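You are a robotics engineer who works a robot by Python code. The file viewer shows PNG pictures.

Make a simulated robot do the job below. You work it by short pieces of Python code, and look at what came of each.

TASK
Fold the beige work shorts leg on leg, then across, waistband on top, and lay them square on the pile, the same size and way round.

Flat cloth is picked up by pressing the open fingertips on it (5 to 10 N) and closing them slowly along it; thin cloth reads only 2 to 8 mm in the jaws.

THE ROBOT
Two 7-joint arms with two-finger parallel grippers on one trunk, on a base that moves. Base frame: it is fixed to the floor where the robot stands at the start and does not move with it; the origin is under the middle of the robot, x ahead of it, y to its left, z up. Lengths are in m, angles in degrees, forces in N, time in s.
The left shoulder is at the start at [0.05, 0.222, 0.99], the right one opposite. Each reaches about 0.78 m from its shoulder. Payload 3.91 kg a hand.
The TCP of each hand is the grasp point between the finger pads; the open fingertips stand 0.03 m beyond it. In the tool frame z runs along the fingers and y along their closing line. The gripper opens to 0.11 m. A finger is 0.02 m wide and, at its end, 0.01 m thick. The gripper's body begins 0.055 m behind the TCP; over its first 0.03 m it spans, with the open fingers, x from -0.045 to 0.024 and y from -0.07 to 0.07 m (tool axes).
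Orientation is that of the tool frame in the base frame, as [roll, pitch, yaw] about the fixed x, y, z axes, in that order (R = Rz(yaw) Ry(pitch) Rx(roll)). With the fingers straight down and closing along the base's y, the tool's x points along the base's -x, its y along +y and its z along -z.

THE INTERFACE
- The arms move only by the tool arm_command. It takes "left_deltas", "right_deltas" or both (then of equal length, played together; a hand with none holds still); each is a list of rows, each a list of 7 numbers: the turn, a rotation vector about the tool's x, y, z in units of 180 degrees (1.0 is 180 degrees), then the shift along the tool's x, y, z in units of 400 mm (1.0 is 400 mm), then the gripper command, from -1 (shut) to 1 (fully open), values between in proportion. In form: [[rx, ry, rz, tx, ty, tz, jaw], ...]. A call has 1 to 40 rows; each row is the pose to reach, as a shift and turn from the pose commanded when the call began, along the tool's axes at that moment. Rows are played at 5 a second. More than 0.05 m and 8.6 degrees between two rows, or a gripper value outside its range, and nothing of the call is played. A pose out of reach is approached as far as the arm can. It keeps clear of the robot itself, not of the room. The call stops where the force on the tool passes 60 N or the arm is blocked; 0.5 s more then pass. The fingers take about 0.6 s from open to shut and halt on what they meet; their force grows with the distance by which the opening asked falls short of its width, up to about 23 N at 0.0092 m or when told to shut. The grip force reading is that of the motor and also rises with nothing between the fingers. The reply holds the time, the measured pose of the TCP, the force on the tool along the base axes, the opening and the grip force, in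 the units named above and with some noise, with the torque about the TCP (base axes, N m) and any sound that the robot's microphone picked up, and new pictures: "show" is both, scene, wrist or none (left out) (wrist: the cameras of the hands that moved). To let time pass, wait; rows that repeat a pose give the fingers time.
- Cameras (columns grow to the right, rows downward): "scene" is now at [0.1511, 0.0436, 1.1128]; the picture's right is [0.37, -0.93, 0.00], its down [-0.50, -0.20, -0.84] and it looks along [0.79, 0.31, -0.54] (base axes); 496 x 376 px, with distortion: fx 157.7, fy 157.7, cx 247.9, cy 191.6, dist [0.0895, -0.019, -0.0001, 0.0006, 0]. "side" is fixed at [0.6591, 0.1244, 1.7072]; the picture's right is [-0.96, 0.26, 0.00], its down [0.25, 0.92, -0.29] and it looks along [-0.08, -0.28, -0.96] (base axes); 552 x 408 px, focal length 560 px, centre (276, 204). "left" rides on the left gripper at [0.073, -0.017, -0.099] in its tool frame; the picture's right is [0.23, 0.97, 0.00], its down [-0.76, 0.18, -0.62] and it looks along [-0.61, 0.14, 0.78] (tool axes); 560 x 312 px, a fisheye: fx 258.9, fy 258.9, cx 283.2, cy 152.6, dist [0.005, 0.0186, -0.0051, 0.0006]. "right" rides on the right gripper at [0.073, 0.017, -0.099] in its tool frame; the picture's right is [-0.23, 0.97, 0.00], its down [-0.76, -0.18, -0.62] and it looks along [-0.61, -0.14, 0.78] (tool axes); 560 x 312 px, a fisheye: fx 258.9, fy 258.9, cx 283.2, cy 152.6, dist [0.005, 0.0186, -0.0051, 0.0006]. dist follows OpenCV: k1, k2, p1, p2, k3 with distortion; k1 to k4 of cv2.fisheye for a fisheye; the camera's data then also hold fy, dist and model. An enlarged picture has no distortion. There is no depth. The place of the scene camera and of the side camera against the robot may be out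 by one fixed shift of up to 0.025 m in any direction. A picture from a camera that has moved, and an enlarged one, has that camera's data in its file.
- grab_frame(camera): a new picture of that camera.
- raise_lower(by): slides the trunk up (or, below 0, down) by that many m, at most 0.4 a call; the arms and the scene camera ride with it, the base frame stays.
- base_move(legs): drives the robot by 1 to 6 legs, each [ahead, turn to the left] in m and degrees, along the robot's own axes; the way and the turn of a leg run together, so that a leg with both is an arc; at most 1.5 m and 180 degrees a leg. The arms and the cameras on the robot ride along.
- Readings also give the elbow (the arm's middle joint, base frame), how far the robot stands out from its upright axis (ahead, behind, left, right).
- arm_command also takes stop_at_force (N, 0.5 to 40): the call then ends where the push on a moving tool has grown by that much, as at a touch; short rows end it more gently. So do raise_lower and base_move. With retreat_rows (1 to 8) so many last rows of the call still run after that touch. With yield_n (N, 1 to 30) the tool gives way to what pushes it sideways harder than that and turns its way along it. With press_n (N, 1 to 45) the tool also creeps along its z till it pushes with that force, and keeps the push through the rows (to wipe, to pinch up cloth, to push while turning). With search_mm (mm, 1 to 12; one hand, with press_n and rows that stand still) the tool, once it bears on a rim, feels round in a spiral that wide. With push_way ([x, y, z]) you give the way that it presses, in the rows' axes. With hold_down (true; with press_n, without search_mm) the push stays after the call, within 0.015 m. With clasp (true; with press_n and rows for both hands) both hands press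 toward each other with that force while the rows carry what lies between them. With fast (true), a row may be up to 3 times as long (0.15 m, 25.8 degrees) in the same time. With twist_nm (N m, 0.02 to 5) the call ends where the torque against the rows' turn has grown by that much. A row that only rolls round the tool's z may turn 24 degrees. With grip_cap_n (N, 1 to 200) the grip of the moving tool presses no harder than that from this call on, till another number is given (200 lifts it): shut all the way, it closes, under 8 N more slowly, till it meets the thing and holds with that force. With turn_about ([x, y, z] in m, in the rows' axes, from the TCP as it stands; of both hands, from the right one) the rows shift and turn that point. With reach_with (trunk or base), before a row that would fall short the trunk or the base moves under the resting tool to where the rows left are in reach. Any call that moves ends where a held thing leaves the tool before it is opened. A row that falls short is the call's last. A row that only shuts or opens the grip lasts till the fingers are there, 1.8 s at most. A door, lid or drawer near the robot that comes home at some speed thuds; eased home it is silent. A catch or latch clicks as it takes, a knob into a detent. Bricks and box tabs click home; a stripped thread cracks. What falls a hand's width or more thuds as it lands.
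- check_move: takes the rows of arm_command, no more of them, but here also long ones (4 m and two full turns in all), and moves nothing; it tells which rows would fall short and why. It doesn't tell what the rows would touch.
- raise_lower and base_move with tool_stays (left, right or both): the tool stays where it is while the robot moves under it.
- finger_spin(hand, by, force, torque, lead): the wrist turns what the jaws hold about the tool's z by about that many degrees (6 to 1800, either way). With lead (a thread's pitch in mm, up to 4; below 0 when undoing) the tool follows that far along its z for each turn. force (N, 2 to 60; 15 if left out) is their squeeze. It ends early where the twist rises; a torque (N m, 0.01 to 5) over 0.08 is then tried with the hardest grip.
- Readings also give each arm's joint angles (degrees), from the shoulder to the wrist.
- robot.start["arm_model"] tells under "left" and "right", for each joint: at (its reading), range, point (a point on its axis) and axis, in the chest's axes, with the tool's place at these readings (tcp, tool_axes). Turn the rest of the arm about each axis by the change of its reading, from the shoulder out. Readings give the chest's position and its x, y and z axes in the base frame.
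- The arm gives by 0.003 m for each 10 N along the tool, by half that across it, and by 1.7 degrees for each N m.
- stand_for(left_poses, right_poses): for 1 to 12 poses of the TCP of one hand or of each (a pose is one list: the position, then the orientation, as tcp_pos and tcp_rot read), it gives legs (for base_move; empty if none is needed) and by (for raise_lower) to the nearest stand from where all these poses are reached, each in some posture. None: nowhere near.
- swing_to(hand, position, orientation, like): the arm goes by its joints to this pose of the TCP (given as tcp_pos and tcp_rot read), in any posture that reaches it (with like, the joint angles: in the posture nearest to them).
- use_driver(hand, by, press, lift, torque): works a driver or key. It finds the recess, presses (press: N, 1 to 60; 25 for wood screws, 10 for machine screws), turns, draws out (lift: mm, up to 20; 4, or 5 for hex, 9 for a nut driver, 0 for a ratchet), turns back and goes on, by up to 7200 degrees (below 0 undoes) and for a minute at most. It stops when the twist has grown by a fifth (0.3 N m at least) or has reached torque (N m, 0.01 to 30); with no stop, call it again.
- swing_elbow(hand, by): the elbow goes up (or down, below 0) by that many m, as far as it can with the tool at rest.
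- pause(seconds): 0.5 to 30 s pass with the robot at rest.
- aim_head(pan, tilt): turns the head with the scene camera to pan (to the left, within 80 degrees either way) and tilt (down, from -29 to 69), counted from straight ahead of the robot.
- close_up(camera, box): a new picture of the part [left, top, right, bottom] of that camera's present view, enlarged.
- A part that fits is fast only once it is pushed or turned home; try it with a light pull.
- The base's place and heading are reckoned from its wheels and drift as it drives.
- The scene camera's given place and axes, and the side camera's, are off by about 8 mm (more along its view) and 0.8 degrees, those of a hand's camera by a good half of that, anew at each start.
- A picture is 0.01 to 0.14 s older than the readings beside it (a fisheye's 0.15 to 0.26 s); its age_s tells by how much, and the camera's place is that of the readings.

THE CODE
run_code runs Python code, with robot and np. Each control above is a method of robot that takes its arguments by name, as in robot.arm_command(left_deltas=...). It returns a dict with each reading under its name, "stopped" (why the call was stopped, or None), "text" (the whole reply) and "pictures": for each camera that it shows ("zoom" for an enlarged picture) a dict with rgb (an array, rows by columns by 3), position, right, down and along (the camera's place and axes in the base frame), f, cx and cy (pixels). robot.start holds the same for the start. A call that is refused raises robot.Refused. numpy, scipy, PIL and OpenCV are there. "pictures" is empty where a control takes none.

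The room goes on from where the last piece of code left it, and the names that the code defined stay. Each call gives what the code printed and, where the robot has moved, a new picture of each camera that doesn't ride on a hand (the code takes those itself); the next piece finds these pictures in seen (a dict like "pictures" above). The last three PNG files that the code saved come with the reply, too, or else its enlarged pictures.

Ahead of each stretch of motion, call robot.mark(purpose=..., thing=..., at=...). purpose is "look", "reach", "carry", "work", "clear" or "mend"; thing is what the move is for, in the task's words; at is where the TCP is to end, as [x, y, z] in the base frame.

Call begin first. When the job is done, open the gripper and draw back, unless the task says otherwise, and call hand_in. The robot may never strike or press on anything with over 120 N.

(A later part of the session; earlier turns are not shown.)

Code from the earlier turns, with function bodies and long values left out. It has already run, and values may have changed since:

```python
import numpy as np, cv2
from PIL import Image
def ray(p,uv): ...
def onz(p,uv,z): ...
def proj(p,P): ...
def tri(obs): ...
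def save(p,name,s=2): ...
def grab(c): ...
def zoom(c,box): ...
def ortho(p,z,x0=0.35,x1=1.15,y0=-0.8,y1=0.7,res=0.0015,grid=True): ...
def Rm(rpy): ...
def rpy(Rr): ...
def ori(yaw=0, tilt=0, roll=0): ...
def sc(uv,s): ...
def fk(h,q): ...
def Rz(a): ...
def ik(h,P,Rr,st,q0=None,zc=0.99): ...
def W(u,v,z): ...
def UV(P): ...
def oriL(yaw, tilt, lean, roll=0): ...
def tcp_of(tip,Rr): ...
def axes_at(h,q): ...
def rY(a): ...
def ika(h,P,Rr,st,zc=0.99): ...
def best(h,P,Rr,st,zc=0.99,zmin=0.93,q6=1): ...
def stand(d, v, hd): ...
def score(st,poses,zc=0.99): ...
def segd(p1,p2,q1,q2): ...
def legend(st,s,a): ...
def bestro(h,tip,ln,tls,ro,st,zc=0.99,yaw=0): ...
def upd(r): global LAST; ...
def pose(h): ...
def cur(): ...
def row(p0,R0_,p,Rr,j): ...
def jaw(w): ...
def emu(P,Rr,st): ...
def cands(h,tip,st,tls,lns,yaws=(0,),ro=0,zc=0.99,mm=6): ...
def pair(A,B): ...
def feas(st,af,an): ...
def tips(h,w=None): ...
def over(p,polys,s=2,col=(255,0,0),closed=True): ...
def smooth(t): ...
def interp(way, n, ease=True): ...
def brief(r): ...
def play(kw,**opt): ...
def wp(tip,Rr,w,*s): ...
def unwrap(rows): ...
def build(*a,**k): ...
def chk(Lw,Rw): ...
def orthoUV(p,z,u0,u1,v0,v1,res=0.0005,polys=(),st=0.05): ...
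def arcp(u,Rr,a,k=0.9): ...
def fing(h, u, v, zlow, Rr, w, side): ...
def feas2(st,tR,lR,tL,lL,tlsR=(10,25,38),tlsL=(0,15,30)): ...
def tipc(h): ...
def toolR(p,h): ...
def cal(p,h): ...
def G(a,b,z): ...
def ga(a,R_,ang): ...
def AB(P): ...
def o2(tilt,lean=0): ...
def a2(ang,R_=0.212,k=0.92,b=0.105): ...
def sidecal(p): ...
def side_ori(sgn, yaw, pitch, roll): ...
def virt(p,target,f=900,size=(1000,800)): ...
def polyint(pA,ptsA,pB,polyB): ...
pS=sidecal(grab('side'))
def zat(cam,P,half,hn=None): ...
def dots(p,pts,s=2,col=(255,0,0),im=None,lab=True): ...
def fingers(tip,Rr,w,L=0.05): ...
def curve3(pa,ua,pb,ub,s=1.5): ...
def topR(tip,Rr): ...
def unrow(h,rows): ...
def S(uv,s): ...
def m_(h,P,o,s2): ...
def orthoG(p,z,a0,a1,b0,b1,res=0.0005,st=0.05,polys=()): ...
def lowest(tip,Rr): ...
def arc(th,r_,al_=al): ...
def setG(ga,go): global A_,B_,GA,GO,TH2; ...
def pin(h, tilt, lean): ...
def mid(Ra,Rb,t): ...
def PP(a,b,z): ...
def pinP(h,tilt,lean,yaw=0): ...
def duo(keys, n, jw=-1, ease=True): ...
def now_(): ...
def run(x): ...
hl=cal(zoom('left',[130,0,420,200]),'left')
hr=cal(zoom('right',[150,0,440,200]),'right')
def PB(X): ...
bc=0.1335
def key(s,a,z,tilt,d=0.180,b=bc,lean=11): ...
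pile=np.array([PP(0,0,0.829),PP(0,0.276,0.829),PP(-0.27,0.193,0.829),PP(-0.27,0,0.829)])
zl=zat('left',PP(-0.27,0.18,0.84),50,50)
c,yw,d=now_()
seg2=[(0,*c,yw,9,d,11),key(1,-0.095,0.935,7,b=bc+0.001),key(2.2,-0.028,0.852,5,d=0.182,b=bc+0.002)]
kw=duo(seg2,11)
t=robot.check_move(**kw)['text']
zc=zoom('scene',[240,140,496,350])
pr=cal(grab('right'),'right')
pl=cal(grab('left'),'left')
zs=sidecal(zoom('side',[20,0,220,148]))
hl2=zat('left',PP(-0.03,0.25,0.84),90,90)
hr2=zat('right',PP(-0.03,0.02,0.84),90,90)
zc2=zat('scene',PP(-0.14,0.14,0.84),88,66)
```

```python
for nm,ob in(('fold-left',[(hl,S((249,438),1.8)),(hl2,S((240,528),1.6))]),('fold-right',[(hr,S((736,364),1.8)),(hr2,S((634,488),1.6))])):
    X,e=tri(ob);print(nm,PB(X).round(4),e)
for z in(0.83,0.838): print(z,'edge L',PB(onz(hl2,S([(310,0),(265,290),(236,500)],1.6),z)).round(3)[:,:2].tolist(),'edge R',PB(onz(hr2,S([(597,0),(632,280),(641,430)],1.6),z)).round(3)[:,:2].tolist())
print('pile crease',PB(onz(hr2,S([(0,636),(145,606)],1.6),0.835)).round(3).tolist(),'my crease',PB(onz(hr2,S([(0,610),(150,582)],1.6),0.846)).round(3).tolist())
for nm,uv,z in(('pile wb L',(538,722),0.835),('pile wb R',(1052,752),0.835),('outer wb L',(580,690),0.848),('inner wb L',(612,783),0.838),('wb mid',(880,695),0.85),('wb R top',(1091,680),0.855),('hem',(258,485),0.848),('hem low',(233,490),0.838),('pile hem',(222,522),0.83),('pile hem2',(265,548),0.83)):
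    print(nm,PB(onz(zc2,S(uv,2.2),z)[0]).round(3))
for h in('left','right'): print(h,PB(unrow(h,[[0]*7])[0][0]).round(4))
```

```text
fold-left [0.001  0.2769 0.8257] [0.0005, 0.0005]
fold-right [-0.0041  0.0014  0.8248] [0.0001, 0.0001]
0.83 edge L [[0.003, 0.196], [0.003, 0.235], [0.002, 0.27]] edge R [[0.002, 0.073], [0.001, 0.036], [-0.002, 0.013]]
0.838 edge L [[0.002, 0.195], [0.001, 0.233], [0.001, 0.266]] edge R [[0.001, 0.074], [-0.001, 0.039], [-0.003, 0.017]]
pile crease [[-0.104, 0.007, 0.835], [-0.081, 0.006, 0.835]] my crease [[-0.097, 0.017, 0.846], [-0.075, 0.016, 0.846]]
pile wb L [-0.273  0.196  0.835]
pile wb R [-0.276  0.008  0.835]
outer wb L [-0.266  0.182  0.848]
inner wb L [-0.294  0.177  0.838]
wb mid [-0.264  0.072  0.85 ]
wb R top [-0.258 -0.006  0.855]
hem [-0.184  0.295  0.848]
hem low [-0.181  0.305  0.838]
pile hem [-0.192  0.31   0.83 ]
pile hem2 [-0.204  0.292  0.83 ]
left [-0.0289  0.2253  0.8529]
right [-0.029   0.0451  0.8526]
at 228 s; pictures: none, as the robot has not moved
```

```python
kw={}
for h,b,s in(('left',0.2253,1),('right',0.0451,-1)):
    p0,r0=pose(h);rows=[]
    for a,db,z,ti,w in((-0.0225,0,0.856,7,0.022),(-0.012,0,0.86,10,0.042),(-0.005,0.001,0.872,13,0.054),(-0.008,0.004,0.895,15,0.056),(-0.025,0.012,0.925,17,0.056),(-0.05,0.024,0.952,19,0.056),(-0.075,0.035,0.97,20,0.056)):
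        Rr=pinP(h,ti,11);rows.append(row(p0,r0,tcp_of(PP(a,b+s*db,z),Rr),Rr,jaw(w)))
    kw[h+'_deltas']=rows
t=robot.check_move(**kw)['text'];print(t);assert 'every row' in t
robot.mark(purpose='clear',thing='folded beige work shorts on the pile',at=list(tcp_of(PP(-0.075,0.01,0.97),pinP('right',20,11))))
r=play(kw)
zc2=zat('scene',PP(-0.14,0.13,0.84),100,75);save(zc2,'/tmp/a.png',2.2)
hl3=cal(zoom('left',[100,0,460,250]),'left');hr3=cal(zoom('right',[100,0,460,250]),'right')
Image.fromarray(np.hstack([over(hl3,[pile],s=1.3),over(hr3,[pile],s=1.3)])).save('/tmp/b.png')
zs=sidecal(zoom('side',[20,0,220,148]));save(zs,'/tmp/c.png',1.6)
```

```text
every row is in reach
t 229.9 stopped None
  left tcp [ 0.8358 -0.4537  0.997 ] tip uv [ 0.2096 -0.4344] z 0.9693 rot [-160.3, -11.1, -65.1] F [-0.4, 0.0, -0.1] w 0.0566 0.1 q [101.0, 22.5, -97.7, 94.6, -100.0, 74.5, 2.1] el [0.61, -0.205, 1.19]
  right tcp [ 0.9476 -0.6915  0.9973] tip uv [ 0.2974 -0.6706] z 0.9696 rot [160.4, -11.1, 114.9] F [1.9, -1.4, 0.0] w 0.057 0.1 q [87.2, 42.4, -78.8, 76.6, -90.1, 76.4, -70.2] el [0.682, -0.929, 1.132]
at 230 s; pictures: scene, side, a.png, b.png, c.png
```

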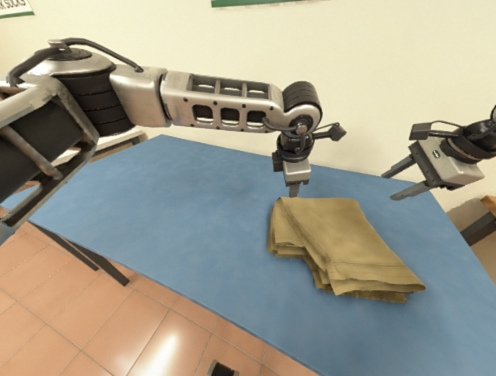

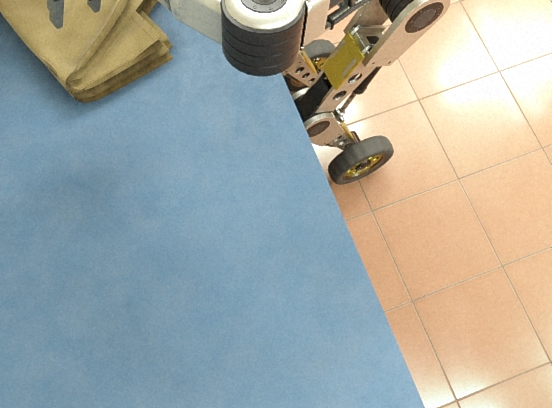

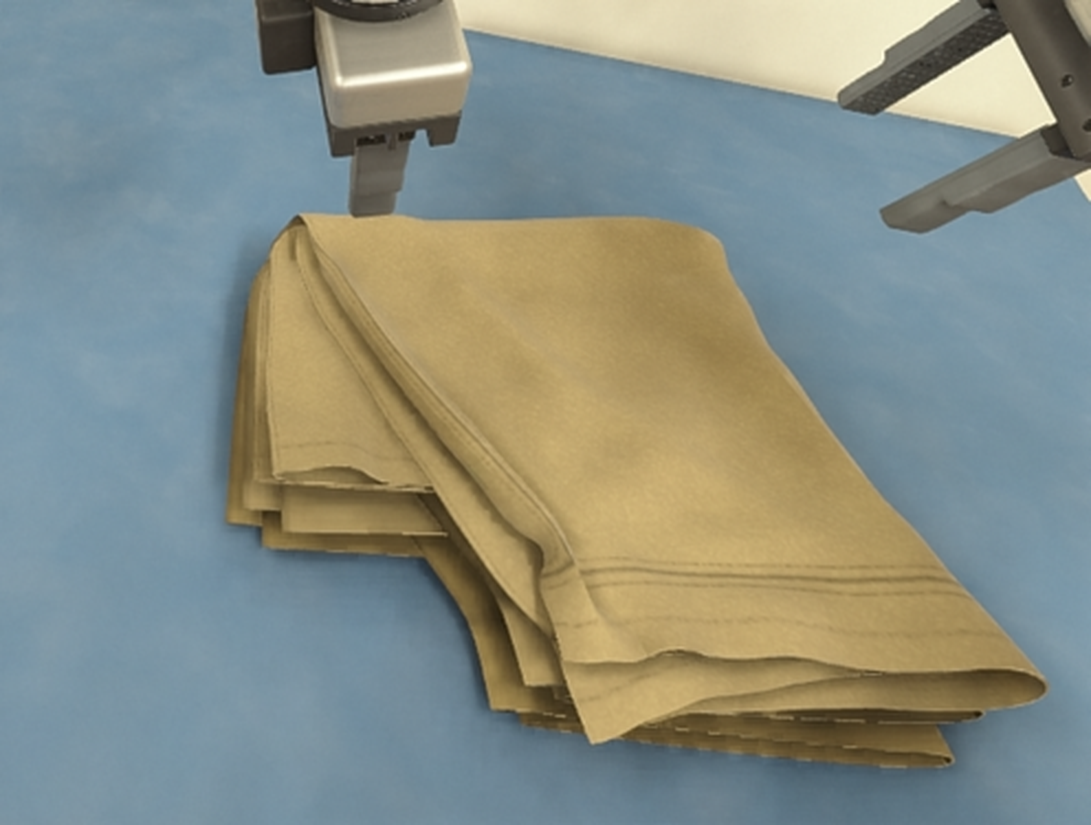

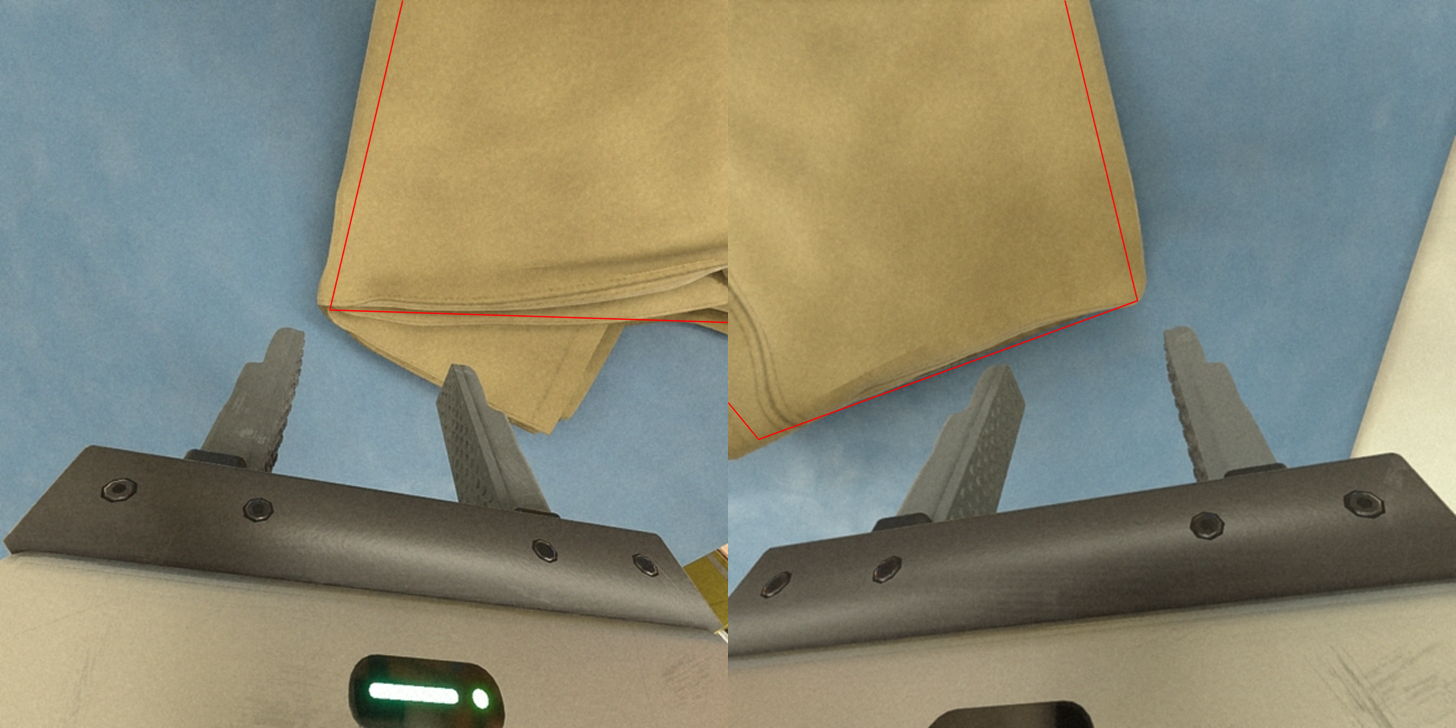

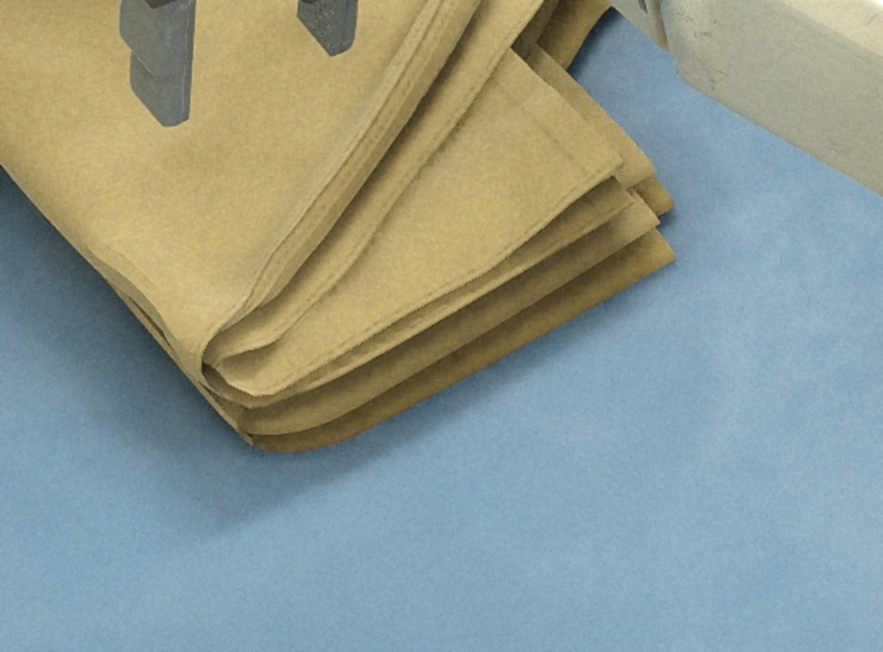

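```python
hl4=zat('left',PP(-0.2,0.2,0.845),85,85);save(hl4,'/tmp/a.png',1.7)
hr4=zat('right',PP(-0.22,0.03,0.845),85,85);save(hr4,'/tmp/b.png',1.7)
for nm,ob in(('fold-left top',[(hl3,S((320,303),1.3)),(zc2,S((300,215),2.2))]),('fold-right',[(hr3,S((1141-728,295),1.3)),(zc2,S((720,240),2.2))]),('hem corner',[(hl3,S((527,428),1.3)),(zc2,S((273,476),2.2))])):
    X,e=tri(ob);print(nm,PB(X).round(4),e)
```

```text
fold-left top [-0.0059  0.2658  0.8639] [0.0009, 0.0009]
fold-right [-0.0093  0.0051  0.8575] [0.0038, 0.0038]
hem corner [-0.1711  0.2998  0.833 ] [0.0065, 0.0065]
at 230 s; pictures: a.png, b.png
```

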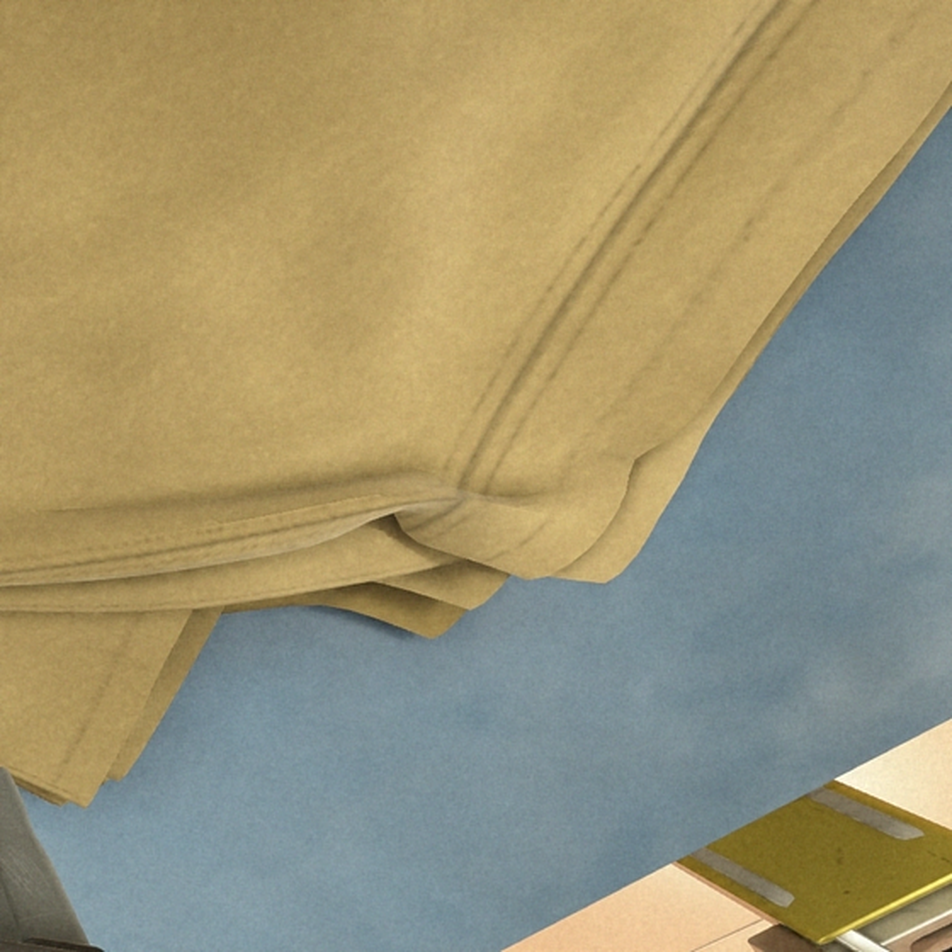

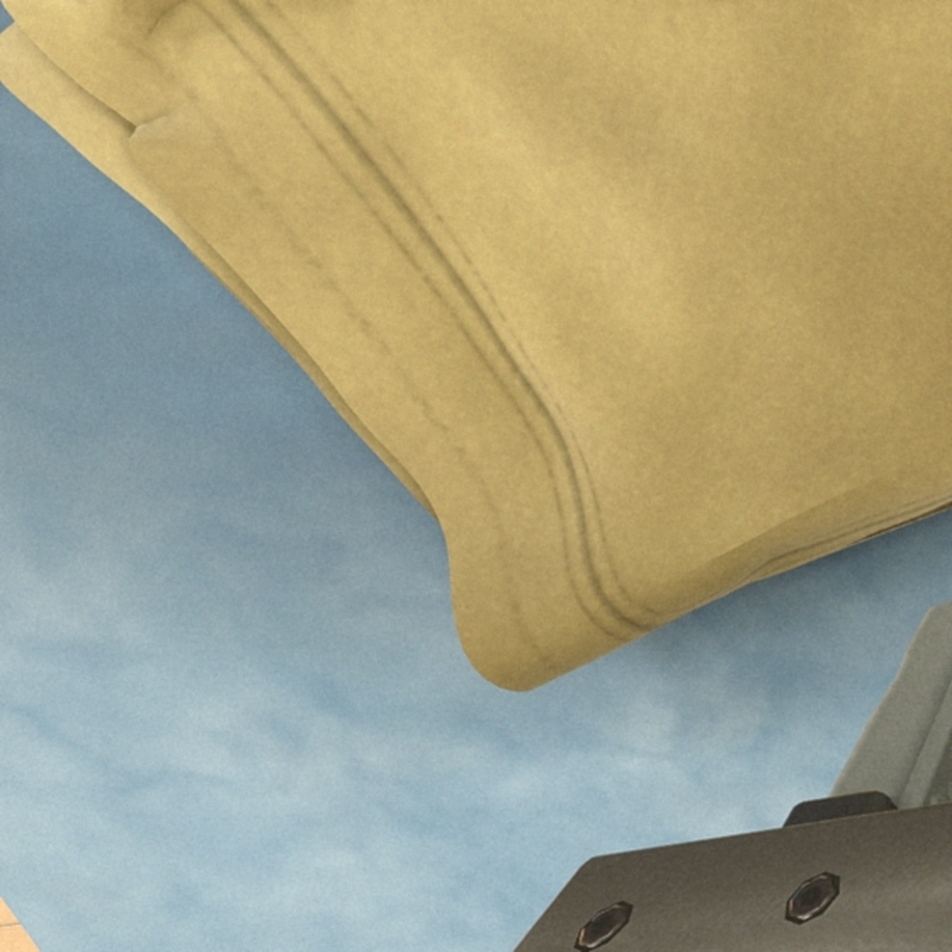

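```python
for nm,ob in(('outer corner',[(hl4,S((535,578),1.7)),(zc2,S((566,662),2.2))]),('inner corner',[(hl4,S((610,582),1.7)),(zc2,S((592,743),2.2))]),('pile wb L',[(hl4,S((472,610),1.7)),(zc2,S((524,686),2.2))]),('pile low wb L',[(hl4,S((432,638),1.7)),(zc2,S((492,709),2.2))]),('centre',[(hr4,S((520,690),1.7)),(zc2,S((1047,688),2.2))]),('lip',[(hl4,S((465,498),1.7)),(zc2,S((572,562),2.2))]),('lip2',[(hl4,S((395,514),1.7)),(zc2,S((540,545),2.2))]),('hem',[(hl4,S((88,806),1.7)),(zc2,S((273,476),2.2))])):
    X,e=tri(ob);print(nm,PB(X).round(3),e)
ps=sidecal(grab('side'))
print('pile corners in the side view now', [tuple(np.round(proj(ps,[onz(zs,S(u,1.6),0.81)[0]])[0],1)) for u in ((677,260),(675,212))], 'before', [tuple(np.round(proj(pS,[onz(pS,u,0.81)[0]])[0],1)) for u in ((172.5,58),)])
a=pS['rgb'][:120,:220];b=ps['rgb'][:120,:220];save(np.vstack([a,b]),'/tmp/a.png',4)
```

```text
outer corner [-0.263  0.181  0.839] [0.0037, 0.0037]
inner corner [-0.29   0.175  0.825] [0.0036, 0.0036]
pile wb L [-0.266  0.193  0.818] [0.0033, 0.0033]
pile low wb L [-0.27   0.204  0.802] [0.0035, 0.0035]
centre [-0.273 -0.002  0.857] [0.0027, 0.0027]
lip [-0.226  0.17   0.854] [0.0033, 0.0033]
lip2 [-0.215  0.178  0.848] [0.0027, 0.0027]
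hem [-0.181  0.298  0.845] [0.0019, 0.0019]
pile corners in the side view now [(np.float64(173.3), np.float64(58.9)), (np.float64(172.8), np.float64(48.0))] before [(np.float64(172.5), np.float64(58.0))]
at 230 s; pictures: a.png
```

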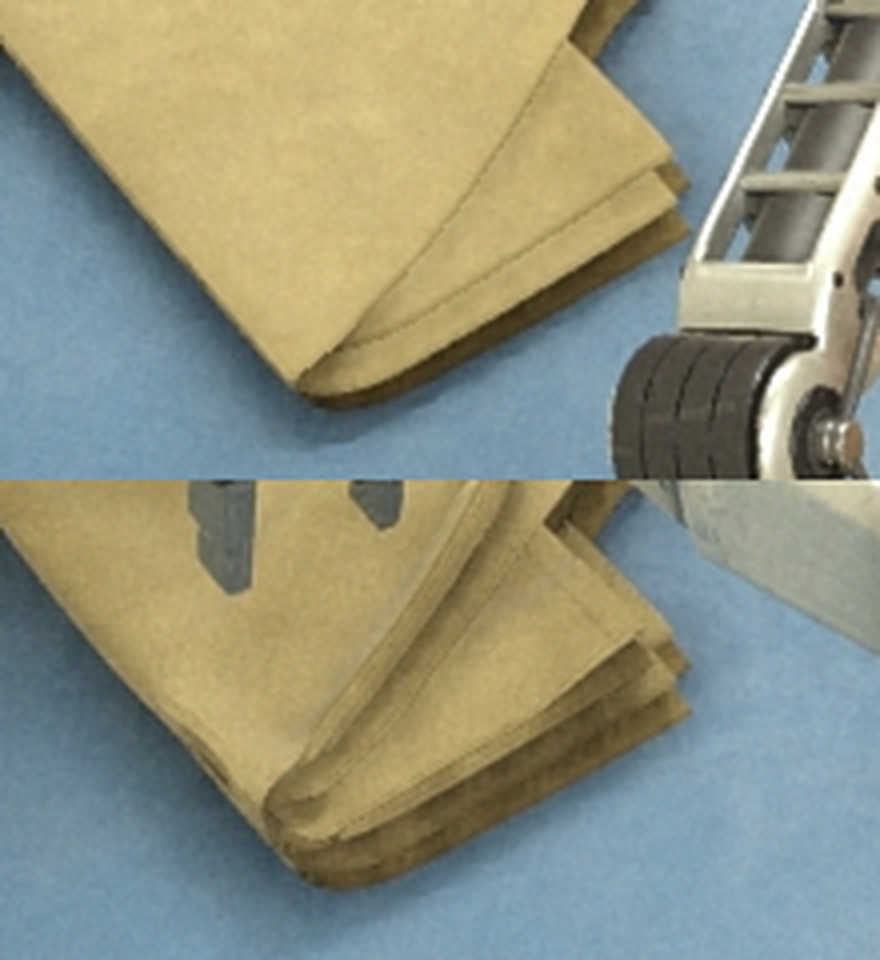

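```python
Lw=[wp(PP(-0.2,0.36,1.02),pinP('left',28,11),0.06)];Rw=[wp(PP(-0.24,-0.06,1.02),pinP('right',28,11),0.06)]
kw=build({'left':Lw,'right':Rw},n=7)
t=robot.check_move(**kw)['text'];print(t);assert 'every row' in t
robot.mark(purpose='clear',thing='folded beige work shorts on the pile',at=list(Rw[0][0]))
r=play(kw)
zc2=zat('scene',PP(-0.14,0.13,0.84),100,75);save(zc2,'/tmp/a.png',2)
```

```text
every row is in reach
t 232.4 stopped None
  left tcp [ 0.6764 -0.4201  1.0457] tip uv [ 0.0573 -0.3859] z 1.0197 rot [-151.9, -11.0, -65.1] F [-0.3, -1.2, 1.4] w 0.0596 0.0 q [112.6, 37.9, -94.2, 136.2, -100.6, 86.2, 27.7] el [0.55, -0.143, 1.233]
  right tcp [ 0.8221 -0.8272  1.0454] tip uv [ 0.1649 -0.7942] z 1.0194 rot [151.9, -11.1, 115.1] F [0.9, -0.9, -1.2] w 0.0601 0.1 q [87.6, 81.9, -73.5, 112.7, -82.5, 73.2, -71.8] el [0.529, -1.061, 1.142]
at 232 s; pictures: scene, side, a.png
```

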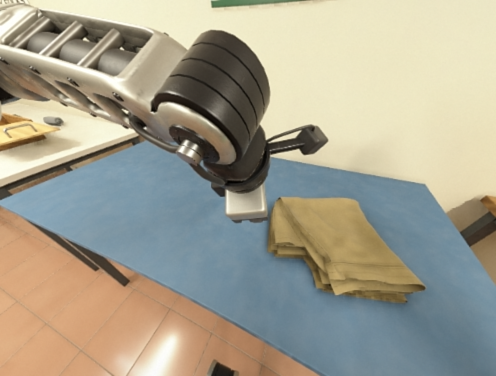

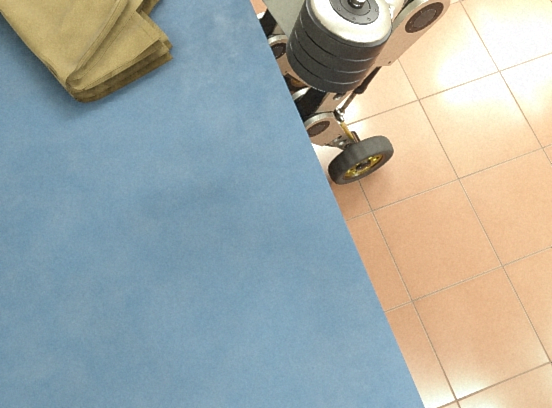

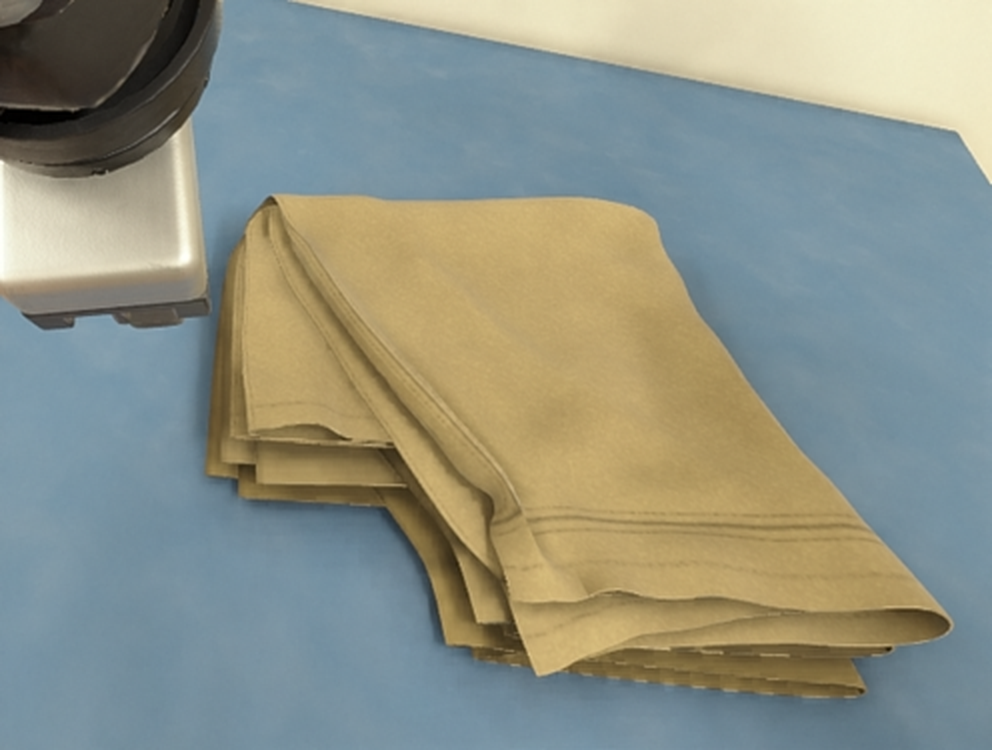

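Request:
hand_in()

```text
Handed in.
```

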